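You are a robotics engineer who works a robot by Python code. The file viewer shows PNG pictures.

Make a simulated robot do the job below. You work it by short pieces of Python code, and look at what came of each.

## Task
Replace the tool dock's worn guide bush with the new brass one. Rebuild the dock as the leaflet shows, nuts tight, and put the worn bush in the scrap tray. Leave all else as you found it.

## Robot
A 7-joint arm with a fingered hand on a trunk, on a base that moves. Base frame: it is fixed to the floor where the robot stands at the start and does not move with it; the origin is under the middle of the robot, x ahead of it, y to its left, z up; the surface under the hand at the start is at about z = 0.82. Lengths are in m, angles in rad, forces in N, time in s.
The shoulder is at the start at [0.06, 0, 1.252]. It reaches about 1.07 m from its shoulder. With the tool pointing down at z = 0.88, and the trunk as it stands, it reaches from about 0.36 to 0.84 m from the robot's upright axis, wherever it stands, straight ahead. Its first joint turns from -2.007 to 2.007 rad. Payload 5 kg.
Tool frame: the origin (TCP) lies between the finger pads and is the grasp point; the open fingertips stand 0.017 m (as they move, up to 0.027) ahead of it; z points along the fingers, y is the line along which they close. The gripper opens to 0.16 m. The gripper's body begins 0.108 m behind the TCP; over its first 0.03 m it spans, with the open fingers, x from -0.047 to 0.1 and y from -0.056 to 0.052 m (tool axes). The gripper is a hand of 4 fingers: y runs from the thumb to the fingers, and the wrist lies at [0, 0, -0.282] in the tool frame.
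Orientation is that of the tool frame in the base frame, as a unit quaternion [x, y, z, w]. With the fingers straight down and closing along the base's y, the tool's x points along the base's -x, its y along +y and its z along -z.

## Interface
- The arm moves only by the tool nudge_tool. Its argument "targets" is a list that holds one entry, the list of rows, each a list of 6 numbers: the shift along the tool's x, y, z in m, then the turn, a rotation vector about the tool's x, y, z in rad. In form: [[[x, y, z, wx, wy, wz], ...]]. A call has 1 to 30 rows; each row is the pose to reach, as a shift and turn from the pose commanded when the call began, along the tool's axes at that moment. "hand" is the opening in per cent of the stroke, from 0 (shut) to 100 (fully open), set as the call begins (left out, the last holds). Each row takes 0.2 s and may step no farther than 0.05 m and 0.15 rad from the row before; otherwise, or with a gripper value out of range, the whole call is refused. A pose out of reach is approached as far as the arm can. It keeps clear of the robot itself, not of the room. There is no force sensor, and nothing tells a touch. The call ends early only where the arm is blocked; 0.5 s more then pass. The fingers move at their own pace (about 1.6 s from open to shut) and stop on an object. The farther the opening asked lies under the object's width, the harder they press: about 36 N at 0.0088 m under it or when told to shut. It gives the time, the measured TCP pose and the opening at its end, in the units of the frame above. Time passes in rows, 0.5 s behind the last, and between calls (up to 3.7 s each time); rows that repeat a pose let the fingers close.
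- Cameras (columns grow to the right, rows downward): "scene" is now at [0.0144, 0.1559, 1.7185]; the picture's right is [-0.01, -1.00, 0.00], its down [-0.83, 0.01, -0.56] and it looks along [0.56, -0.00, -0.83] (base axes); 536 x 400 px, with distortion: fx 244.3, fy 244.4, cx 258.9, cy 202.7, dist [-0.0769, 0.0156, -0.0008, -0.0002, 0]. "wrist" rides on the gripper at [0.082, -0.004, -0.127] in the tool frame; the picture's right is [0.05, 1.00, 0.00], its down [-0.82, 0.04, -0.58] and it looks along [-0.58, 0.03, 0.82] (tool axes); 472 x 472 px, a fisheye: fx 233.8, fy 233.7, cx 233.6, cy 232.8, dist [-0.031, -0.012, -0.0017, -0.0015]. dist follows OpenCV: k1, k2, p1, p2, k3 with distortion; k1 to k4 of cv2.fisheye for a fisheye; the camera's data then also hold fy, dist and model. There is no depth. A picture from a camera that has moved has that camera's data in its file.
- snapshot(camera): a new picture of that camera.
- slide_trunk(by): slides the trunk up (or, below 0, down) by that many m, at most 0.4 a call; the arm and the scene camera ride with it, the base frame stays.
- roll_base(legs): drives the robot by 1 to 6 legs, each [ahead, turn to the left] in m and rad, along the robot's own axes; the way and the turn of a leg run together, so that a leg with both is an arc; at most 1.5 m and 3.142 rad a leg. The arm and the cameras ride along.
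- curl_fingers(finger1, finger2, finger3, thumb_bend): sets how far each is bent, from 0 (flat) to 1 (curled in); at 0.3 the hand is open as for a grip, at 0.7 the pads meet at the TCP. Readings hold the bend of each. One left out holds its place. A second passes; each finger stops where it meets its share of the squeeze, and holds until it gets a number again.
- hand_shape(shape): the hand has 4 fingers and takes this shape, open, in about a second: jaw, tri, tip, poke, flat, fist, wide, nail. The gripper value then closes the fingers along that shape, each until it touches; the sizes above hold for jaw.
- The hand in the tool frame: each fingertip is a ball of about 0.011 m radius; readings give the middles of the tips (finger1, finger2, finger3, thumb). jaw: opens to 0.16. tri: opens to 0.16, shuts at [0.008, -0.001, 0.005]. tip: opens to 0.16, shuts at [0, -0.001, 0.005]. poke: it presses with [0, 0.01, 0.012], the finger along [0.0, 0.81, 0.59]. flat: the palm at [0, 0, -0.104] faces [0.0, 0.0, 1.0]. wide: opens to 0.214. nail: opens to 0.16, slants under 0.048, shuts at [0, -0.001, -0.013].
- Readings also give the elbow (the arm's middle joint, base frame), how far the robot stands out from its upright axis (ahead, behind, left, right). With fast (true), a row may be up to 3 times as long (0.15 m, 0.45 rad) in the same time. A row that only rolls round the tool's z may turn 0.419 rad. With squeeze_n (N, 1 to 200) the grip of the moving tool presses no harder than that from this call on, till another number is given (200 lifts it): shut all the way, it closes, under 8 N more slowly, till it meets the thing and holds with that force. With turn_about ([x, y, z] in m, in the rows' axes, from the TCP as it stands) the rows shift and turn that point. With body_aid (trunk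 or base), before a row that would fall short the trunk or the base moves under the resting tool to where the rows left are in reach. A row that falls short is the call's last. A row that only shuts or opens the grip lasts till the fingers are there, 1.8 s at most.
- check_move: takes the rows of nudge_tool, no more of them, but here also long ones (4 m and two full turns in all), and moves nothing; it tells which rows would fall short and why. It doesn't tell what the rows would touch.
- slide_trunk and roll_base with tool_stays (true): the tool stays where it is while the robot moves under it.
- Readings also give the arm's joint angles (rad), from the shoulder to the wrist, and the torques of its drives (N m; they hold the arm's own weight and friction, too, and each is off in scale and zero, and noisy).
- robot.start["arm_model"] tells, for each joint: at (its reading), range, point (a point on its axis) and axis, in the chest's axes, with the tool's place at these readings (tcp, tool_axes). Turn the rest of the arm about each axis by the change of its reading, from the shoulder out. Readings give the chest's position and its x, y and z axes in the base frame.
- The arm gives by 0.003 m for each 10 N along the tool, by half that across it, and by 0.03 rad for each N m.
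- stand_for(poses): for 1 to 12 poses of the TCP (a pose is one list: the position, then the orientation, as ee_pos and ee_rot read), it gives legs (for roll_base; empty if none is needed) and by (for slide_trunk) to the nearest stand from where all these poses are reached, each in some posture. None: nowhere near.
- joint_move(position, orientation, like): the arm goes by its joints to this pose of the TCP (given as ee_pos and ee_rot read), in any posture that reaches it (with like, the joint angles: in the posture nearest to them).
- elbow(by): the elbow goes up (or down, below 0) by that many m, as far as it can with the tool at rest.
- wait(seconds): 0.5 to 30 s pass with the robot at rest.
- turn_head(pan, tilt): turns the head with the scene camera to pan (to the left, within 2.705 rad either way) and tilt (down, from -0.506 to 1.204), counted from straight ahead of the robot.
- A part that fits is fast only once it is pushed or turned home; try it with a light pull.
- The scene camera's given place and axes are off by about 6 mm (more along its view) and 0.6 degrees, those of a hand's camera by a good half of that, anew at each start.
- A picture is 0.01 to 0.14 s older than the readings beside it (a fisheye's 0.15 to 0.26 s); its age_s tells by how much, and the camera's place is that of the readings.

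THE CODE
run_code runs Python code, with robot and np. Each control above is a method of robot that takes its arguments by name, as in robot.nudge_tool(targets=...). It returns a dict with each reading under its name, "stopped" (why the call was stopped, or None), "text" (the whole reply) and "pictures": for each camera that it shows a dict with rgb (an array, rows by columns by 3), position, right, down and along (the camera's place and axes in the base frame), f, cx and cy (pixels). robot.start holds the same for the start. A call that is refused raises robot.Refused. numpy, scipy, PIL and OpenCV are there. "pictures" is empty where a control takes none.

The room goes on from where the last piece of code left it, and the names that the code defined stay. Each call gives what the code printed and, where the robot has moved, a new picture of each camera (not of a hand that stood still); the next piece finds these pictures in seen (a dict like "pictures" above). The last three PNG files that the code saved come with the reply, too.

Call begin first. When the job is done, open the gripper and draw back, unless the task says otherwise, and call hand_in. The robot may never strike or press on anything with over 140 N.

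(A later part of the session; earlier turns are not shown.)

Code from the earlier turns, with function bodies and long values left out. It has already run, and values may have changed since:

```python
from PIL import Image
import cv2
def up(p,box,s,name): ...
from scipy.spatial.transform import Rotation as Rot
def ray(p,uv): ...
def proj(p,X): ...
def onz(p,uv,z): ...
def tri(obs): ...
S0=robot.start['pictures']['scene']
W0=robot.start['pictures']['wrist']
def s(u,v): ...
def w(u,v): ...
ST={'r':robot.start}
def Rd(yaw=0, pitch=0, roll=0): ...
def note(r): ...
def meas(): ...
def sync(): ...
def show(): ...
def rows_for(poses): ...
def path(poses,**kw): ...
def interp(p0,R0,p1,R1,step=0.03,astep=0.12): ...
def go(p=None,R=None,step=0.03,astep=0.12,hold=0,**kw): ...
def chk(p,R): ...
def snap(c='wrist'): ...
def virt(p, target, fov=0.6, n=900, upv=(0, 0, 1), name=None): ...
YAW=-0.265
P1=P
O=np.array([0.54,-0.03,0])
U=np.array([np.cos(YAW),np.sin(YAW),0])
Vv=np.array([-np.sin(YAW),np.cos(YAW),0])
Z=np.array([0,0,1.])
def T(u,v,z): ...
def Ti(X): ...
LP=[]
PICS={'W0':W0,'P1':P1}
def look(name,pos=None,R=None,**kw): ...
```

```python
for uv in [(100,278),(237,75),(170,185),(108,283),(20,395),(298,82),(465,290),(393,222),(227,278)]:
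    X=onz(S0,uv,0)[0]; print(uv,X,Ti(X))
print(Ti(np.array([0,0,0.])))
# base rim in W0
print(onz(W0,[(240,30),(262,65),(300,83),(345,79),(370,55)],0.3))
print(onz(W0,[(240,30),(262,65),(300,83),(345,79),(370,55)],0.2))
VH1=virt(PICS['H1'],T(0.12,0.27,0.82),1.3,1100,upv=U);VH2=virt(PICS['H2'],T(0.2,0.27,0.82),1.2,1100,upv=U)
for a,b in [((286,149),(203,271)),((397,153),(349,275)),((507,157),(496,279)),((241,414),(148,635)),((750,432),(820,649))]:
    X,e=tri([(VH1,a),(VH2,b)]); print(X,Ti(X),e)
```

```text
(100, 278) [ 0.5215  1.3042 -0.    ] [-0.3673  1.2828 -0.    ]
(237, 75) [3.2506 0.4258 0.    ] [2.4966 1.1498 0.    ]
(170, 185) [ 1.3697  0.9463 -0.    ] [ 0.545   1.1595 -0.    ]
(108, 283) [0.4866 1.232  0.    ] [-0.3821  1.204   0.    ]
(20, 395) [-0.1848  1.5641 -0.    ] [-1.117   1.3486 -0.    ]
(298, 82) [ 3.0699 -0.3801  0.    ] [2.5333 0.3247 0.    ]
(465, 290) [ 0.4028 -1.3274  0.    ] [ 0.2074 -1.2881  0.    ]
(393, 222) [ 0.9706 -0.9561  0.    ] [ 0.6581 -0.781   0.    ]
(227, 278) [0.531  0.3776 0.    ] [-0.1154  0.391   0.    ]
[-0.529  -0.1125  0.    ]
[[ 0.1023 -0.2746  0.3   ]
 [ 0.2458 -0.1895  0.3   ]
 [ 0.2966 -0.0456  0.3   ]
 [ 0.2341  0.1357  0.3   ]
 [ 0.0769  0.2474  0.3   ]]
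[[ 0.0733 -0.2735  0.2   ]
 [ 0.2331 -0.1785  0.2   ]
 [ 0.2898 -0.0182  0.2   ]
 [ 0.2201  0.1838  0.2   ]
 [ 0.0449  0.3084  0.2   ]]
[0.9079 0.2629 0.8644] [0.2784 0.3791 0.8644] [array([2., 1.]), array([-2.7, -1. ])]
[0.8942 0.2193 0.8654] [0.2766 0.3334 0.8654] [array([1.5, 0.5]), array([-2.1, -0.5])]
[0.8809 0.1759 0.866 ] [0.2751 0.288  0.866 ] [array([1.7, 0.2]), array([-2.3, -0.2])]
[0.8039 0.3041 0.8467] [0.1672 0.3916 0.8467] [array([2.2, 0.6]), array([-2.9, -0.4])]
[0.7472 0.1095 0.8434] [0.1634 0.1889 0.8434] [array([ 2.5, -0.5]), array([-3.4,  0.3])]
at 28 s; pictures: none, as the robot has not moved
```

```python
go(T(-0.05,0.2,1.15),Rd(YAW-1.0,0.2)); show()
r=note(robot.joint_move(position=[0.47,0.0,1.17],orientation=list(Rd(-1.2).as_quat()),like=[0,0.2,0,2.1,0,0.9,-0.8])); ST['p']=np.array([0.47,0,1.17]); ST['R']=Rd(-1.2); show(); print(r['elbow'],r['stands out'])
r=note(robot.roll_base(legs=[[0,YAW+1.66],[0.28,0],[0,-1.66]])); print(r['text'])
```

```text
t 30.3 pos [0.5451 0.1768 1.1521] err mm [1.  0.7 2.1] rot err [ 0.002 -0.005  0.001] w 0.1601 q [-1.395, 0.761, -1.333, 1.796, 0.206, 1.367, -0.785]
t 34.5 pos [0.47   0.0009 1.1705] err mm [0.  0.9 0.5] rot err [0.003 0.001 0.002] w 0.1601 q [-0.3, 0.061, -0.311, 2.1, -0.291, 1.159, -0.712]
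[0.1231, 0.0085, 1.6355] [0.581, 0.302, 0.345, 0.345]
time: 43.7
ee_pos: [0.5015, 0.1519, 1.1689]
ee_rot: [0.669, 0.744, 0.002, -0.001]
width: 0.1601
shape: jaw
bend: [0.3, 0.3, 0.3, 0.26]
fingertips: [[0.0299, 0.0909, 0.0062], [0.0, 0.0913, 0.0061], [-0.0301, 0.0914, 0.0062], [-0.0004, -0.0926, 0.0038]]
joint angles: [-0.3, 0.058, -0.311, 2.105, -0.29, 1.152, -0.71]
joint torques: [-0.76, -13.45, -0.25, -11.41, -0.09, 0.02, 0.13]
elbow: [0.1664, 0.2482, 1.6369]
trunk travel left (down, up): [-0.861, 0.129]
robot x, y, heading: [0.0466, 0.2769, -0.265]
stands out: [0.58, 0.302, 0.345, 0.345]
chest position: [0.0474, 0.2752, 1.2532]
chest axes: [[0.9652, -0.2615, 0.0], [0.2615, 0.9652, 0.0001], [0.0, -0.0001, 1.0]]
head pan, tilt: [-0.009, 0.977]
at 44 s; pictures: scene, wrist
```

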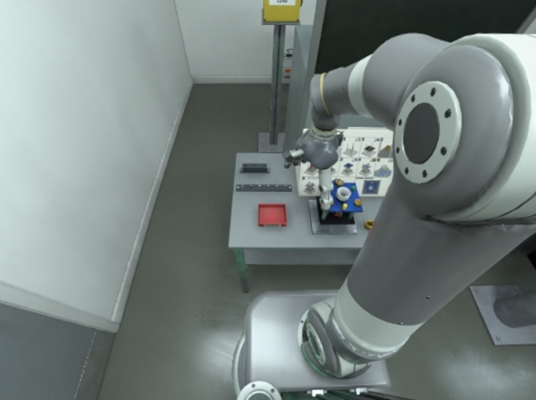

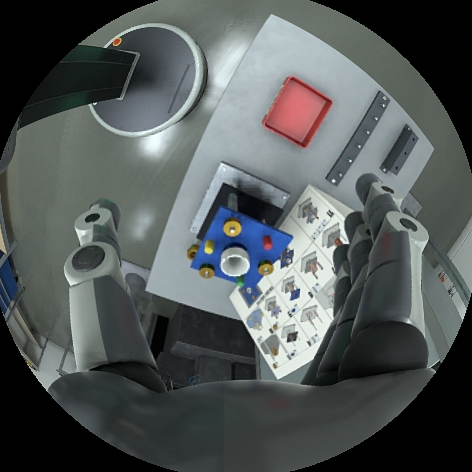

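```python
r=note(robot.roll_base(legs=[[0.075,0]])); print(r['robot x, y, heading'],Ti(np.r_[r['robot x, y, heading'][:2],0]))
sync(); PICS_OLD=PICS; PICS={}
note(robot.hand_shape(shape='jaw'))
def camaim(tgt,yaw,z,back=0.0,pitch=0):
    # TCP so that the camera is 'back' behind the target along heading yaw
    h=np.array([np.cos(yaw),np.sin(yaw),0]); p=np.array(tgt)+h*(0.082-back); p[2]=z; return p
C=T(0,0,0)
look('C0',camaim(C,YAW-1.57,1.06,0.03),Rd(YAW-1.57)); show()
look('C1',camaim(C,YAW-0.0,1.06,0.03),Rd(YAW)); show()
look('C2',camaim(C,YAW+0.9,1.06,0.03),Rd(YAW+0.9)); show()
for k,n in zip(['C0','C1','C2'],'abc'): virt(PICS[k],T(0,0,0.96),1.0,1000,upv=U,name=n+'.png')
```

```text
[0.12, 0.2571, -0.266] [-0.4805  0.1671  0.    ]
t 48.6 pos [ 0.5264 -0.0801  1.0602] err mm [-0.   0.1  0.2] rot err [-0.004  0.005 -0.004] w 0.1601 q [0.084, 0.396, -0.456, 2.023, 0.002, 0.904, -0.918]
t 51.7 pos [ 0.5916 -0.0434  1.0592] err mm [ 1.4  0.2 -0.8] rot err [-0.001  0.006  0.   ] w 0.1601 q [0.257, 0.421, -0.094, 1.93, -0.195, 0.929, -2.192]
t 53.8 pos [0.5836 0.0001 1.0597] err mm [ 1.7 -0.7 -0.3] rot err [-0.001  0.002  0.002] w 0.1601 q [0.368, 0.358, 0.115, 2.032, -0.293, 0.881, -2.916]
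at 54 s; pictures: scene, wrist, a.png, b.png, c.png
```

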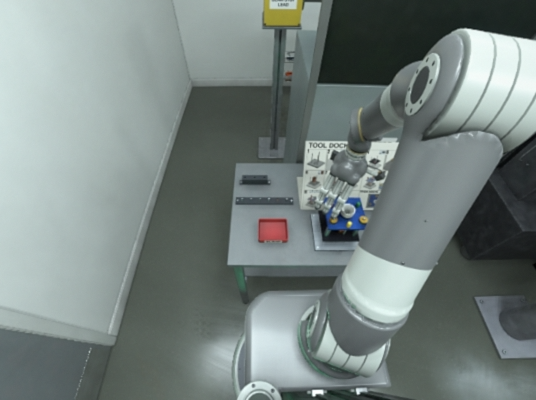

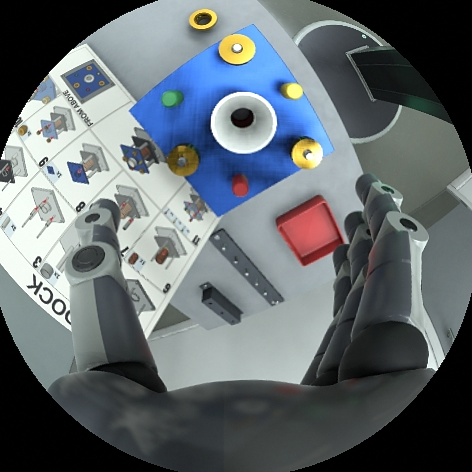

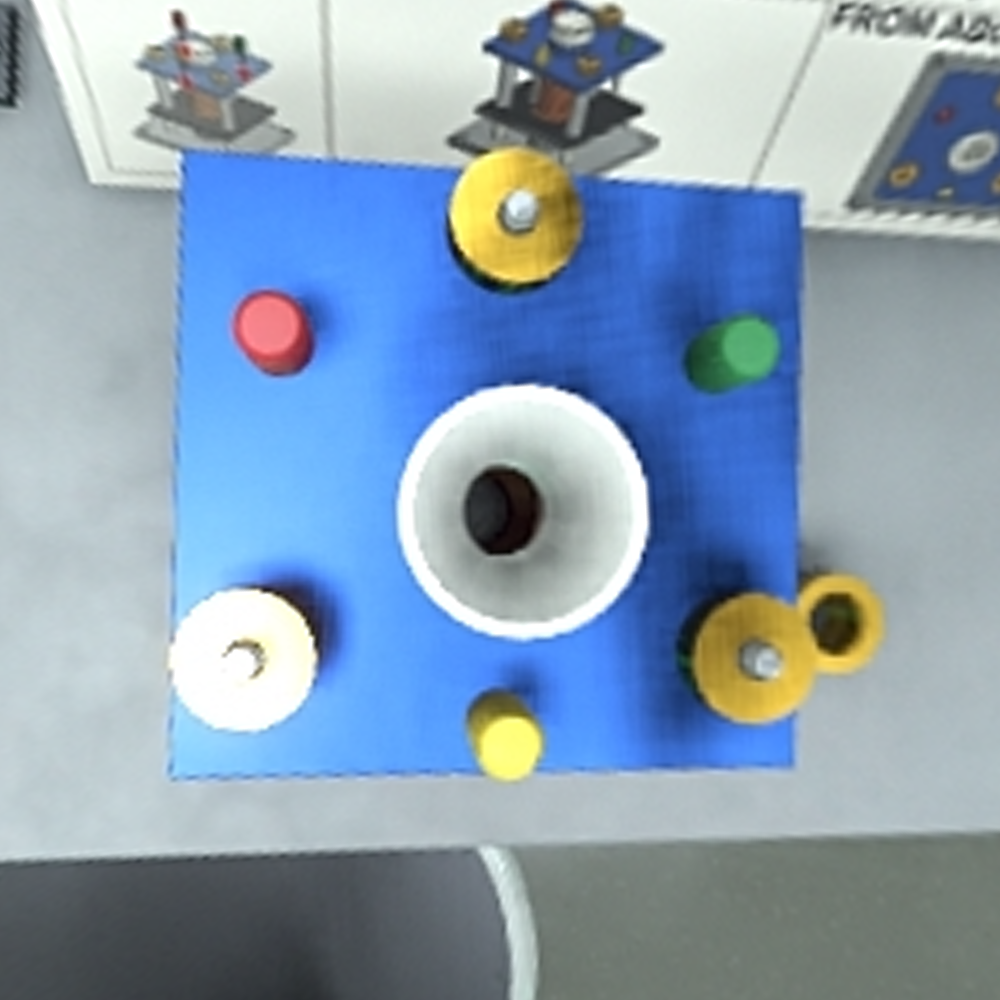

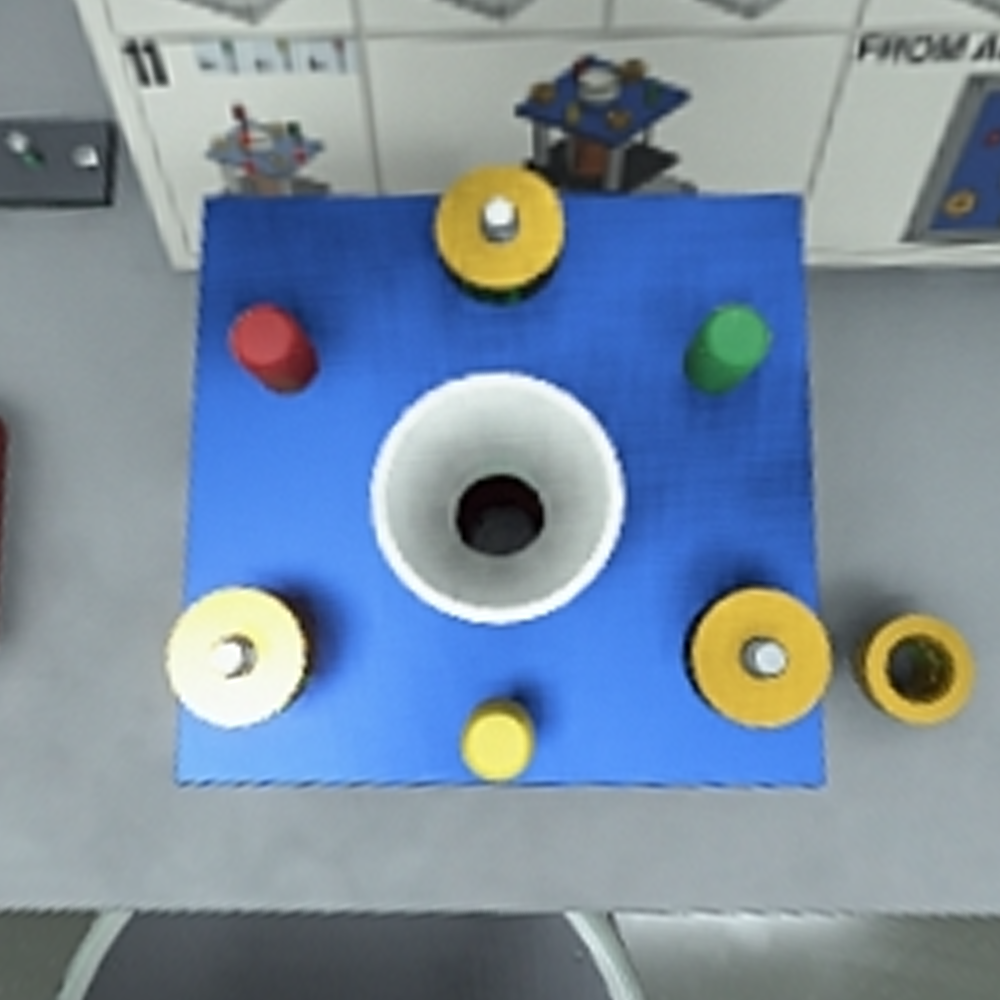

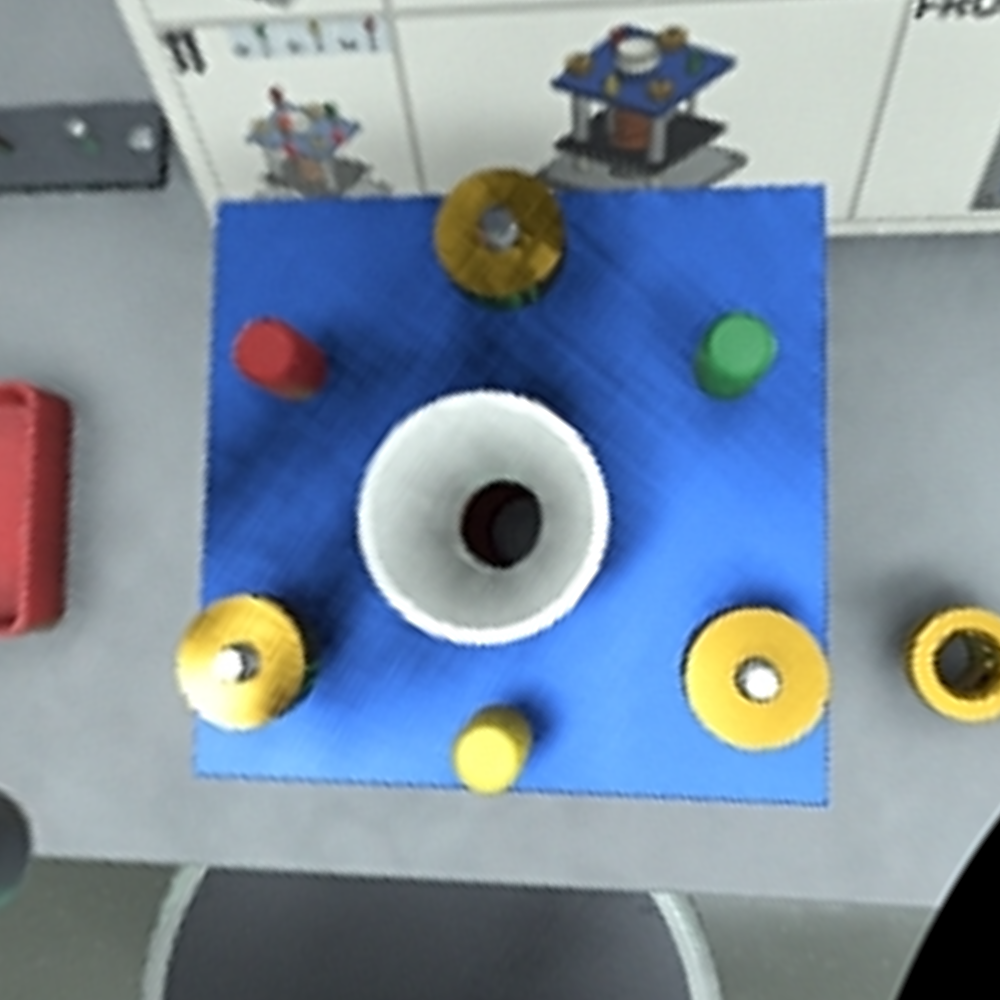

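```python
def goyaw(p,yaw,pitch=0,**kw):
    # move with explicit, unwrapped yaw
    y0=ST.get('yaw'); p0=ST['p']; p=np.array(p,float); pt0=ST.get('pitch',0)
    n=max(1,int(np.ceil(abs(yaw-y0)/kw.pop('astep',0.13))),int(np.ceil(np.linalg.norm(p-p0)/kw.pop('step',0.03))),int(np.ceil(abs(pitch-pt0)/0.06)))
    hold=kw.pop('hold',0)
    poses=[(p0+(p-p0)*k/n,Rd(y0+(yaw-y0)*k/n,pt0+(pitch-pt0)*k/n)) for k in range(1,n+1)]
    poses+= [poses[-1]]*hold
    r=None
    for i in range(0,len(poses),20):
        r=path(poses[i:i+20],**kw); kw.pop('hand',None)
        if r.get('stopped'): return r
    ST['yaw']=yaw; ST['pitch']=pitch; return r
ST['yaw']=YAW+0.9; ST['pitch']=0
def lk(name,p,yaw,pitch=0):
    goyaw(p,yaw,pitch,hold=1); show(); return look(name)
lk('C3',camaim(C,YAW,1.04,0.12),YAW)
lk('C4',camaim(C,YAW-0.8,1.14,0.10),YAW-0.8)
lk('C5',camaim(C,YAW-1.57,1.04,0.13),YAW-1.57)
lk('C6',camaim(C,YAW-2.4,1.06,0.05),YAW-2.4)
lk('C7',camaim(C,YAW-3.14,1.05,0.07),YAW-3.14)
lk('C8',camaim(C,YAW-3.9,1.12,0.09),YAW-3.9)
lk('C9',camaim(C,YAW-4.71,1.04,0.13),YAW-4.71)
lk('C10',camaim(C,YAW-4.71,1.06,0.03),YAW-4.71)
ims=[virt(PICS[k],T(0,0,0.96),1.0,500,upv=U)['rgb'] for k in ['C3','C4','C5','C6','C7','C8','C9','C10']]
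Image.fromarray(np.vstack([np.hstack(ims[:4]),np.hstack(ims[4:])])).save('a.png')
```

```text
t 55.7 pos [ 0.5034 -0.0199  1.0395] err mm [ 0.1  0.1 -0.5] rot err [ 0.004  0.001 -0.002] w 0.1601 q [0.346, 0.29, -0.072, 2.206, -0.157, 0.754, -2.208]
t 57.5 pos [ 0.5306 -0.0144  1.1392] err mm [-0.7 -0.1 -0.8] rot err [ 0.002  0.003 -0.006] w 0.1601 q [0.195, 0.159, -0.176, 2.065, -0.26, 1.084, -1.443]
t 59.3 pos [0.553  0.0155 1.0407] err mm [ 0.5 -0.8  0.7] rot err [ 0.004  0.005 -0.004] w 0.1601 q [0.019, 0.342, -0.284, 2.142, -0.056, 0.794, -0.609]
t 61.0 pos [ 0.5128 -0.0459  1.0601] err mm [ 1.2 -1.2  0.1] rot err [ 0.004 -0.001 -0.002] w 0.1601 q [0.003, 0.326, -0.492, 2.128, 0.009, 0.86, -0.042]
t 62.5 pos [ 0.5301 -0.0253  1.049 ] err mm [ 1.7  1.6 -1. ] rot err [ 0.002  0.002 -0.007] w 0.1601 q [-0.175, 0.38, -0.635, 2.129, 0.115, 0.853, 0.672]
t 64.1 pos [ 0.5454 -0.0374  1.1215] err mm [ 1.2 -0.6  1.5] rot err [ 0.003 -0.004 -0.006] w 0.1601 q [-0.37, 0.339, -0.869, 2.014, 0.031, 1.087, 1.37]
t 65.9 pos [ 0.529  -0.0768  1.0397] err mm [ 1.5 -0.4 -0.3] rot err [ 0.003  0.002 -0.007] w 0.1601 q [-0.325, 0.606, -0.969, 2.037, 0.405, 1.0, 1.848]
t 67.4 pos [0.5544 0.0194 1.0599] err mm [ 0.9 -0.8 -0.1] rot err [ 0.     0.003 -0.001] w 0.1601 q [-0.648, 0.511, -1.068, 2.138, 0.349, 0.983, 2.082]
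at 67 s; pictures: scene, wrist, a.png
```

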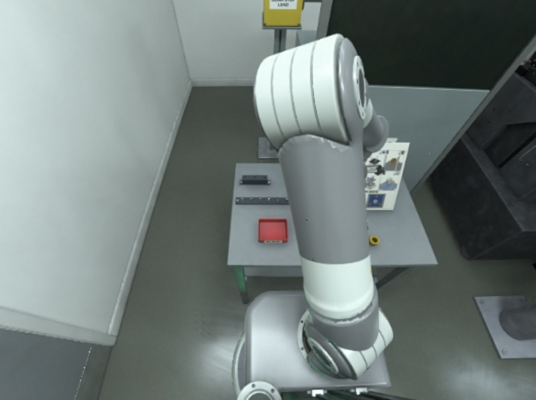

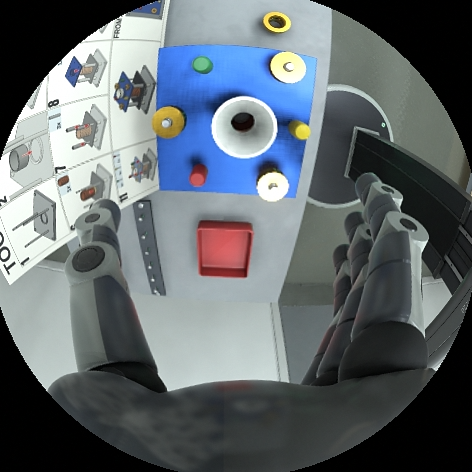

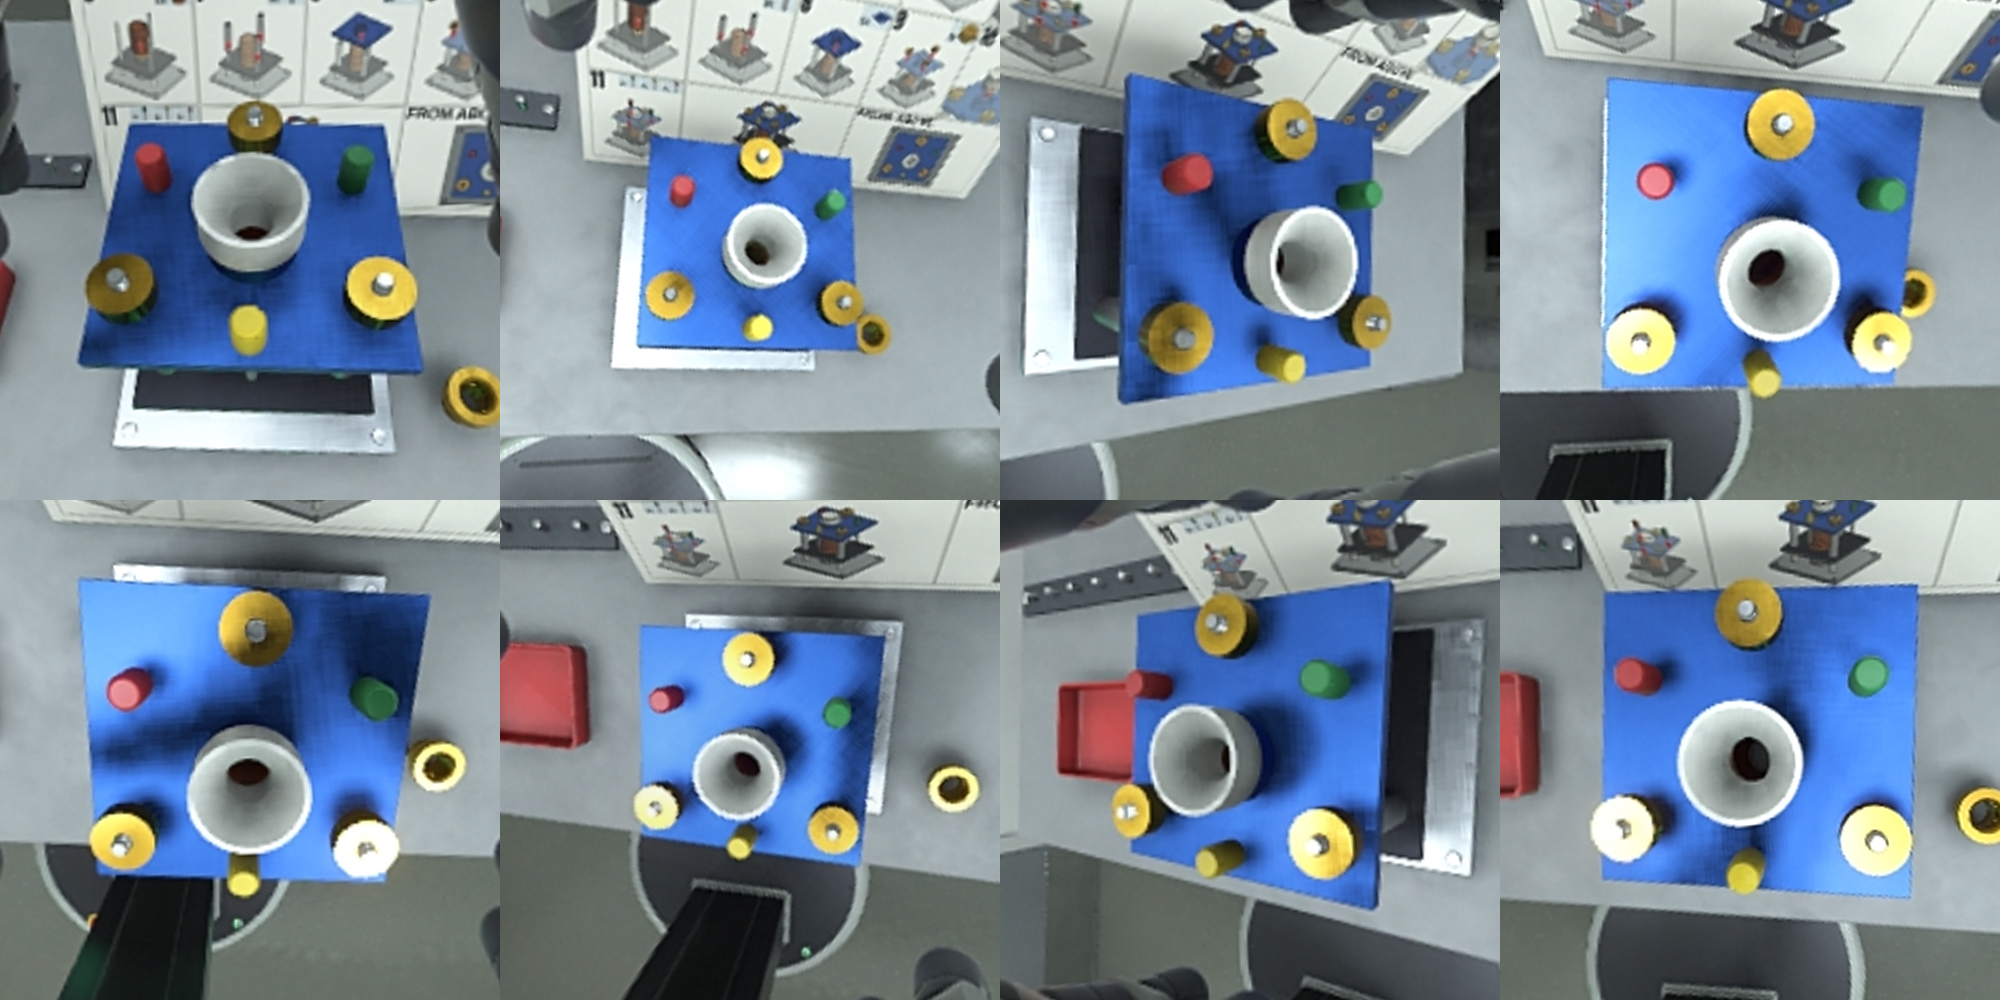

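```python
from scipy.optimize import least_squares
def camR(p): return Rot.from_matrix(np.stack([p['right'],p['down'],p['along']],1))
ms=[(p['ee'][1].inv()*camR(p),p['ee'][1].inv().apply(p['position']-p['ee'][0])) for p in list(PICS.values())+list(PICS_OLD.values())]
RM0=Rot.concatenate([m[0] for m in ms]).mean(); TM0=np.mean([m[1] for m in ms],0)
print(TM0,np.std([m[1] for m in ms],0),RM0.as_matrix().T,np.std([(RM0.inv()*m[0]).as_rotvec() for m in ms],0))
def eeof(p):
    q=p.get('raw',p); R=camR(q)*RM0.inv(); return q['position']-R.apply(TM0),R
HE=np.zeros(6)
def cal(p,he=None,d=None):
    he=HE if he is None else he
    e,R=eeof(p)
    if d is not None: e=e+d[:3]; R=Rot.from_rotvec(d[3:])*R
    Rc=R*Rot.from_rotvec(he[3:6])*RM0; M=Rc.as_matrix()
    q=dict(p); q['raw']=p.get('raw',p); q.update(position=e+R.apply(TM0+he[:3]),right=M[:,0],down=M[:,1],along=M[:,2],tcp=e,Rt=R); return q
names=['BL','BR','FL','FR','rB','rFL','rFR','fun','red','grn','yel','bush']
man={'C3':[(130,125),(384,125),(79,362),(423,369),(254,112),(115,276),(385,281),(251,196),(150,154),(358,156),(248,321),(479,395)],
'C4':[(652,138),(850,159),(637,346),None,(763,154),(670,294),(846,301),(768,241),(682,187),(835,199),(759,326),(874,333)],
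'C5':[(1133,76),(1373,131),(1132,400),(1371,365),(1301,126),(1185,339),(1381,324),(1314,262),(1196,171),(1371,194),(1292,367),None],
'C6':[(1609,78),(1924,107),(1603,386),(1894,382),(1784,123),(1640,344),(1888,345),(1783,283),(1655,181),(1888,195),(1766,380),None],
'C7':[(80,579),(431,596),(98,876),(386,882),(256,630),(120,847),(368,851),(249,798),(125,692),(381,701),(243,883),(439,766)],
'C8':[(641,626),(884,636),None,(860,861),(747,660),(654,808),(833,833),(735,779),(661,700),(836,714),(738,847),(954,789)],
'C9':[(1138,617),(1386,581),(1132,850),(1373,907),(1213,622),(1121,812),(1313,846),(1193,760),(1138,683),(1317,677),(1210,861),None],
'C10':[(1605,592),(1918,585),(1603,878),(1911,897),(1746,608),(1621,830),(1876,842),(1737,763),(1631,675),(1871,674),(1744,876),None]}
man2={'C0':[(184,152),(805,192),(171,778),(793,767),(519,207),(241,659),(765,660),(524,511),(267,322),(751,345),(510,745),(833,623)],
'C1':[(205,198),(803,197),(176,783),(825,786),(498,213),(229,656),(768,657),(498,496),(263,336),(739,334),(496,745),(919,669)],
'C2':[(218,201),(824,185),(196,775),(829,804),(499,226),(231,662),(761,681),(484,517),(264,350),(743,343),(487,759),None]}
obs={}
for k,l in list(man.items())+list(man2.items()):
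    n=500 if k in man else 1000
    V=virt(PICS[k],T(0,0,0.96),1.0,n,upv=U)
    obs[k]={}
    for nm,uv in zip(names,l):
        if uv is None: continue
        uv=np.array(uv)%n-0.0
        obs[k][nm]=proj(PICS[k],PICS[k]['position']+ray(V,uv))[0]
keys=list(obs)
X0=np.array([tri([(PICS[k],obs[k][nm]) for k in keys if nm in obs[k]])[0] for nm in names])
def res(x):
    he=x[:6]; X=x[6:6+36].reshape(-1,3); D=x[42:].reshape(-1,6); out=[]
    for k,d in zip(keys,D):
        q=cal(PICS[k],he,d); idx=[names.index(n) for n in obs[k]]
        out.append(((proj(q,X[idx])-np.array(list(obs[k].values())))/0.4).ravel())
        out.append(d/np.array([.0005]*3+[.002]*3))
    out.append(he/np.array([.004]*3+[.006]*3))
    return np.concatenate(out)
sol=least_squares(res,np.r_[np.zeros(6),X0.ravel(),np.zeros(6*len(keys))],x_scale=0.001)
print(sol.x[:6],np.sqrt(np.diag(np.linalg.inv(sol.jac.T@sol.jac)))[:6],np.std(sol.fun))
for n,X in zip(names,sol.x[6:42].reshape(-1,3)): print(n,Ti(X))
print(sol.x[42:].reshape(-1,6)*1000)
```

```text
[ 0.0817 -0.0043 -0.1282] [0.0008 0.0012 0.0008] [[ 0.0515  0.9987 -0.0001]
 [-0.8157  0.042  -0.577 ]
 [-0.5762  0.0298  0.8168]] [0.0011 0.0018 0.0011]
[-0.0013 -0.001   0.0027  0.001  -0.0043 -0.0143] [0.0004 0.0004 0.004  0.0012 0.0014 0.0033] 1.7106826104145627
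BL [0.0745 0.0696 0.975 ]
BR [ 0.0719 -0.0742  0.977 ]
FL [-0.0631  0.0705  0.9776]
FR [-0.0649 -0.0724  0.9768]
rB [ 0.0579 -0.0021  0.9993]
rFL [-0.0347  0.0538  0.9986]
rFR [-0.0361 -0.0548  0.9999]
fun [-0.0046 -0.0012  1.0122]
red [0.0327 0.0489 0.9957]
grn [ 0.0313 -0.0523  0.9963]
yel [-0.0529 -0.0004  0.9968]
bush [-0.0474 -0.1487  0.8538]
[[ -0.2189  -0.1902  -0.705   -1.3065  -0.5949   0.7143]
 [  0.656   -1.1573   0.3718  -0.862   -3.531   -6.4179]
 [  1.1115   1.1824   0.8327   0.9334  -1.4006  -3.761 ]
 [  2.3891   2.2497  -1.2068   3.0084  -0.0155  19.6368]
 [ -1.2088  -2.0483   0.6571  -2.6826   0.3208   9.9634]
 [ -0.1416   1.0964  -0.5989   3.5277  -0.5698   7.347 ]
 [  0.1531   0.281    0.4107  -2.1396  -0.0583   7.5694]
 [ -1.0107   0.0814   0.2646   0.4796   2.8128  -7.8217]
 [ -1.7082  -1.0037  -0.4995  -1.4633   1.8451  -4.5586]
 [ -0.6802  -0.7927   0.3619  -0.431    1.7555 -15.1706]
 [  0.6587   0.3012   0.1114  -0.7491   0.1497  -5.8939]]
at 67 s; pictures: none, as the robot has not moved
```

```python
goyaw(camaim(C,YAW-3.9,1.06,0.05),YAW-3.9,hold=1); show()
tp=[]
for i in range(4):
    r=robot.snapshot(camera='wrist'); p=r['pictures']['wrist']; tp.append(p)
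    if i==0: print(r.keys())
    e,R=eeof(p); print(r.get('time'),p['age_s'],(e-ST['p'])*1000,(R*ST['R'].inv()).as_rotvec()*1000)
    if i==2: note(robot.wait(seconds=2)); show()
def gray(p): return cv2.cvtColor(p['rgb'],cv2.COLOR_RGB2GRAY)
pts=cv2.goodFeaturesToTrack(gray(tp[-1])[:200],60,0.05,8)
for p in tp[:-1]:
    n,st,_=cv2.calcOpticalFlowPyrLK(gray(tp[-1]),gray(p),pts,None); d=(n-pts).reshape(-1,2); print(np.median(d,0),np.median(np.linalg.norm(d,axis=1)))
```

```text
t 69.4 pos [ 0.5251 -0.0027  1.0594] err mm [ 1.8 -0.  -0.6] rot err [-0.002  0.001  0.001] w 0.1601 q [-0.431, 0.379, -0.878, 2.18, 0.192, 0.883, 1.37]
dict_keys(['stopped', 'text', 'taken', 'pictures'])
None 0.184 [ 1.0095 -1.326  -0.6351] [-0.3329 -0.0987  0.8969]
None 0.184 [ 1.0095 -1.326  -0.6351] [-0.3329 -0.0987  0.8969]
None 0.184 [ 1.0095 -1.326  -0.6351] [-0.3329 -0.0987  0.8969]
t 71.4 pos [ 0.5251 -0.0025  1.0595] err mm [ 1.8  0.2 -0.5] rot err [-0.003 -0.001 -0.001] w 0.1601 q [-0.431, 0.379, -0.878, 2.18, 0.192, 0.883, 1.372]
None 0.214 [ 1.0532 -1.1413 -0.5423] [-0.3531 -0.2253 -0.9935]
[ 0.5395 -0.5711] 0.8348983
[ 0.5529 -0.5764] 0.9110478
[ 0.5365 -0.605 ] 0.887385
at 71 s; pictures: scene, wrist
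```

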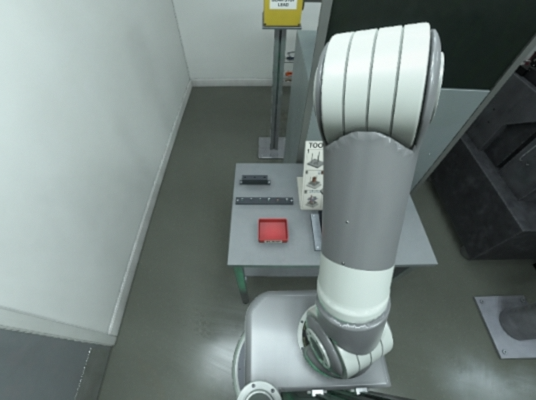

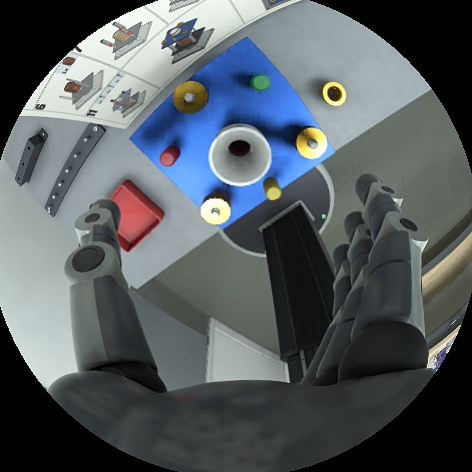

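```python
def look(name=None,w=1.0):
    if w: note(robot.wait(seconds=w))
    p=snap(); p['cmd']=(ST['p'].copy(),ST['R']); p['q']=ST['r']['joint angles']; p['tips']=np.array(ST['r']['fingertips'])
    if name: PICS[name]=p
    return p
def lk(name,p,yaw,pitch=0):
    goyaw(p,yaw,pitch); return look(name)
def pit(yaw,back,z): 
    h=np.array([np.cos(yaw),np.sin(yaw),0]); p=C-h*back; p[2]=z; return p
lk('D0',camaim(C,YAW-4.71,1.05,0.11),YAW-4.71)
lk('D1',pit(YAW-4.71,0.07,1.05),YAW-4.71,0.45)
lk('D2',camaim(C,YAW-3.9,1.07,0.05),YAW-3.9)
lk('D3',camaim(C,YAW-3.14,1.05,0.08),YAW-3.14)
lk('D4',camaim(C,YAW-2.4,1.13,0.09),YAW-2.4)
lk('D5',camaim(C,YAW-1.57,1.05,0.12),YAW-1.57)
lk('D6',pit(YAW-1.57,0.07,1.05),YAW-1.57,0.45)
lk('D7',pit(YAW-1.57,-0.06,1.08),YAW-1.57,-0.3)
lk('D8',camaim(C,YAW-0.8,1.06,0.04),YAW-0.8)
lk('D9',camaim(C,YAW,1.05,0.10),YAW)
lk('D10',pit(YAW,0.03,1.06),YAW,0.35)
lk('D11',camaim(C,YAW+0.5,1.12,0.05),YAW+0.5)
show()
for i in range(12):
    p=PICS['D%d'%i]; e,R=eeof(p); print(i,(e-p['cmd'][0])*1000,(R*p['cmd'][1].inv()).as_rotvec()*1000,(p['ee'][0]-p['cmd'][0])*1000,(p['ee'][1]*p['cmd'][1].inv()).as_rotvec()*1000)
```

```text
t 107.2 pos [ 0.5715 -0.0235  1.1211] err mm [ 0.4 -1.   1.1] rot err [ 0.002  0.002 -0.002] w 0.1601 q [0.476, 0.272, 0.171, 1.97, -0.342, 1.061, -2.627]
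0 [1.0736 0.915  0.5658] [-0.4298  5.4608 -3.5218] [-0.0311 -0.96   -0.1   ] [-2.0633  5.9782 -1.1838]
1 [ 1.3087 -1.5746  0.9263] [-0.0764  1.4096 -2.0566] [ 1.4722 -0.7999 -0.9   ] [ 1.8739 -0.0903 -5.0844]
2 [ 0.1768 -2.139   0.1541] [ 0.6808  0.3502 -6.862 ] [-0.4453 -1.8244 -0.4   ] [ -0.9797  -1.7445 -10.4178]
3 [-0.0342 -0.6063 -0.1267] [-0.3253  7.3038 -8.3196] [ 1.231  -0.9207  1.1   ] [-1.1944  6.2089 -9.359 ]
4 [ 1.6675 -0.3514 -0.0828] [-2.506   0.3074 -4.9217] [ 1.2915 -0.17    0.4   ] [ 0.      0.     -4.1021]
5 [0.1945 1.1499 1.4763] [ 3.5144 -2.0703 -2.4693] [1.1767 0.2186 0.6   ] [ 4.0209 -1.9614 -3.9845]
6 [ 0.3904 -0.7168  0.0027] [ 6.6829  2.1794 -2.1015] [ 0.4202 -0.5711 -0.1   ] [ 7.0447  2.0071 -2.8194]
7 [ 1.1611  0.1918 -0.911 ] [5.0825 0.8802 0.6633] [1.1684 0.418  0.    ] [ 4.0747  2.2248 -0.8866]
8 [ 1.275  -1.0294  1.3578] [-1.4512  3.1363 -3.2388] [ 0.6508 -0.6589  1.    ] [ 0.3077  4.4622 -5.5475]
9 [ 1.6854 -1.2191 -0.6663] [ 0.1863  0.6885 -2.6783] [ 0.3717  0.9856 -0.4   ] [ 2.2467  1.7182 -3.8036]
10 [ 0.9785 -1.2157  0.0639] [ 5.432   2.1678 -6.2134] [1.2528 0.4427 0.5   ] [ 5.9238  4.3075 -7.0767]
11 [ 0.5524 -0.9328  1.0867] [ 1.5483  1.8009 -3.8593] [ 0.3795 -0.951   1.1   ] [ 1.7522  2.2212 -2.4187]
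at 107 s; pictures: scene, wrist
```

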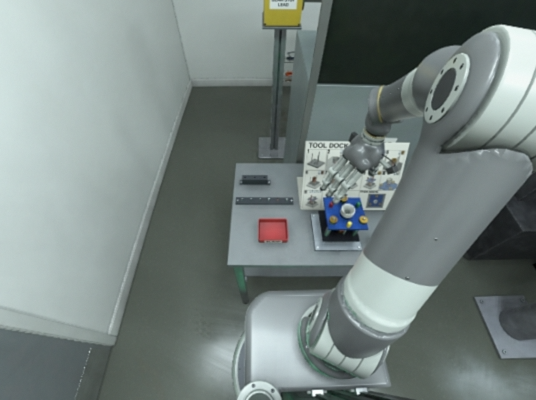

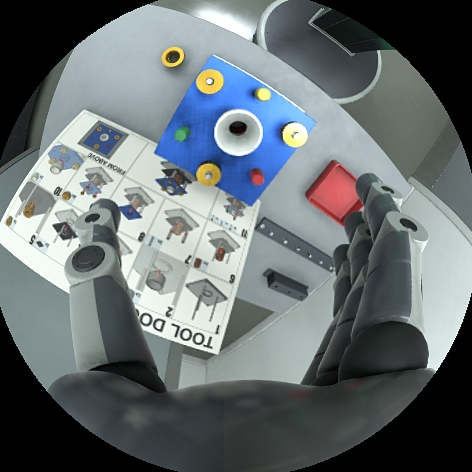

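```python
from scipy.ndimage import map_coordinates,gaussian_filter1d
def circ(c,r,n=36,a0=0,a1=2*np.pi):
    a=np.linspace(a0,a1,n,endpoint=False)
    return np.array(c)+r*(np.cos(a)[:,None]*U+np.sin(a)[:,None]*Vv), -np.sin(a)[:,None]*U+np.cos(a)[:,None]*Vv
def seg(a,b,n=20):
    t=np.linspace(0.04,0.96,n)[:,None]; d=(b-a)/np.linalg.norm(b-a); return a+(b-a)*t,np.tile(d,(n,1))
def edges(q,X,Tn,rng=2.5,thr=12):
    uv=proj(q,X); t=proj(q,X+Tn*1e-4)-uv; t/=np.linalg.norm(t,axis=1)[:,None]; nn=np.c_[t[:,1],-t[:,0]]
    ss=np.arange(-rng-1,rng+1.01,0.2); img=q['rgb'].astype(float); prof=0
    for o in (-0.7,0,0.7):
        Pp=uv[:,None]+nn[:,None]*ss[None,:,None]+o*t[:,None]
        prof=prof+np.stack([map_coordinates(img[...,c],[Pp[...,1],Pp[...,0]],order=1,mode='nearest') for c in range(3)],-1)/3
    g=np.linalg.norm(gaussian_filter1d(prof,2.5,axis=1,order=1),axis=-1)/0.2
    gw=g*np.exp(-0.5*(ss/(rng*1.0))**2); gw[:,:5]=0; gw[:,-5:]=0
    i=gw.argmax(1); ar=np.arange(len(i))
    for _ in range(5):
        i=np.clip(i,1,len(ss)-2); i=i+(g[ar,i+1]>g[ar,i])*1-((g[ar,i-1]>g[ar,i])&~(g[ar,i+1]>g[ar,i]))*1
    i=np.clip(i,1,len(ss)-2)
    a,b,c=g[ar,i-1],g[ar,i],g[ar,i+1]; off=ss[i]+0.2*np.clip(0.5*(a-c)/np.minimum(a-2*b+c,-1e-9),-1,1)
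    ok=(b>thr)&(abs(off)<rng)&(np.hypot(uv[:,0]-236,uv[:,1]-236)<240)&(uv.min(1)>3)&(uv.max(1)<468)
    return uv+nn*off[:,None],nn,ok
Xs=dict(zip(names,Ti(sol.x[6:42].reshape(-1,3))))
g0=[0.0046,-0.0016,-0.005,0.137,0.143,0.977]
cn=['rB','rFL','rFR','fun','red','grn','yel','bush']
for n,dz,r in [('rB',-0.005,.0148),('rFL',-0.005,.0148),('rFR',-0.005,.0148),('fun',0,.0238),('red',0,.0065),('grn',0,.0065),('yel',0,.0065),('bush',0,.019)]:
    g0+=[Xs[n][0],Xs[n][1],Xs[n][2]+dz,r]
g0=np.array(g0)
def rect(cu,cv,a,Lu,Lv,z):
    ca,sa=np.cos(a),np.sin(a)
    return [T(cu+ca*x*Lu/2-sa*y*Lv/2,cv+sa*x*Lu/2+ca*y*Lv/2,z) for x,y in [(1,1),(1,-1),(-1,-1),(-1,1)]]
def model(g):
    K=rect(*g[:6]); L=[seg(K[i],K[(i+1)%4],24) for i in range(4)]
    for j in range(8):
        c=g[6+4*j:10+4*j]; L.append(circ(T(*c[:3]),c[3],32 if c[3]>0.01 else 14))
    return np.vstack([l[0] for l in L]),np.vstack([l[1] for l in L])
keys=['D%d'%i for i in range(12)]
he=sol.x[:6].copy(); he[5]=-0.02; he[2]=0; g=g0.copy(); D=np.zeros((12,6))
def draw(q,X,tgt,fov=1.0,n=600,upv=U,col=(255,0,255)):
    V=virt(q,tgt,fov,n,upv=upv); im=V['rgb'].copy()
    for u in proj(V,X):
        if np.all(abs(u)<5000): cv2.circle(im,(int(round(u[0]*16)),int(round(u[1]*16))),16,col,-1,cv2.LINE_AA,4)
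    return im
for it,rng in enumerate([4,3,2,1.5,1.5]):
    Xm,Tm=model(g); E=[edges(cal(PICS[k],he,d),Xm,Tm,rng) for k,d in zip(keys,D)]
    def res(x):
        he=x[:6]; g=x[6:44]; D=x[44:].reshape(-1,6); Xm,_=model(g); out=[]
        for k,d,(e,nn,ok) in zip(keys,D,E):
            r=((proj(cal(PICS[k],he,d),Xm[ok])-e[ok])*nn[ok]).sum(1)/0.3
            out.append(np.sign(r)*np.sqrt(np.log1p(r*r))*0.7)
            out.append(d/np.array([.0007]*3+[.002]*3))
        out.append(he/np.array([.004]*3+[.01]*3))
        return np.concatenate(out)
    so=least_squares(res,np.r_[he,g,D.ravel()],x_scale=0.001,max_nfev=12)
    he=so.x[:6]; g=so.x[6:44]; D=so.x[44:].reshape(-1,6)
    print(he,np.std(so.fun))
print(np.sqrt(np.diag(np.linalg.inv(so.jac.T@so.jac)))[:6])
print(g[:6]); print(g[6:].reshape(-1,4)); print(np.round(D*1000,1))
Xm,_=model(g)
ims=[draw(cal(PICS[k],he,d),Xm,T(0,0,0.97),0.9,500) for k,d in zip(keys,D)]
Image.fromarray(np.vstack([np.hstack(ims[i:i+4]) for i in (0,4,8)])).save('a.png')
```

```text
[-0.0022  0.0005  0.0045  0.0001 -0.0019 -0.0009] 0.7322736818034464
[-0.002   0.0005  0.0048 -0.     -0.0027 -0.001 ] 0.5947933455610842
[-0.002   0.0005  0.0049  0.     -0.0027 -0.0011] 0.5421006239838323
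[-0.002   0.0005  0.005   0.     -0.0028 -0.0013] 0.5080309173914331
[-0.002   0.0005  0.005   0.     -0.0028 -0.0013] 0.5064403509411958
[0.0005 0.0004 0.0017 0.0007 0.0007 0.0028]
[ 0.005  -0.0007 -0.0182  0.1379  0.1439  0.9751]
[[ 0.058  -0.0017  0.9932  0.014 ]
 [-0.0341  0.0541  0.9931  0.0141]
 [-0.036  -0.054   0.9933  0.0141]
 [-0.004  -0.0005  1.0114  0.0242]
 [ 0.0326  0.0491  0.9973  0.0063]
 [ 0.0311 -0.0515  0.9973  0.0064]
 [-0.0524  0.0004  0.9971  0.0064]
 [-0.0477 -0.148   0.8508  0.019 ]]
[[-0.2 -0.9 -0.8 -0.3 -1.2  1.4]
 [ 0.2  0.8 -0.8  1.8  0.2  0.3]
 [ 0.4  1.2 -0.5 -0.8 -0.9 -0. ]
 [ 0.7 -0.3  0.1 -0.  -0.4 -0.4]
 [-0.8 -0.1  0.7  0.5 -0.2 -0.8]
 [ 0.6 -0.9 -0.3 -0.9 -0.7  1.5]
 [ 0.4 -0.2  0.4  0.2 -1.7  0.2]
 [-0.3 -0.7  0.5 -0.9  1.6 -0.6]
 [-0.5  0.8 -0.5  0.  -1.  -1.3]
 [-1.1  0.6  1.   0.   0.2 -0.1]
 [ 0.   0.3  0.6 -1.4 -0.2  0.9]
 [ 0.5 -0.5 -0.4 -0.4  1.6  0.1]]
at 107 s; pictures: a.png
```

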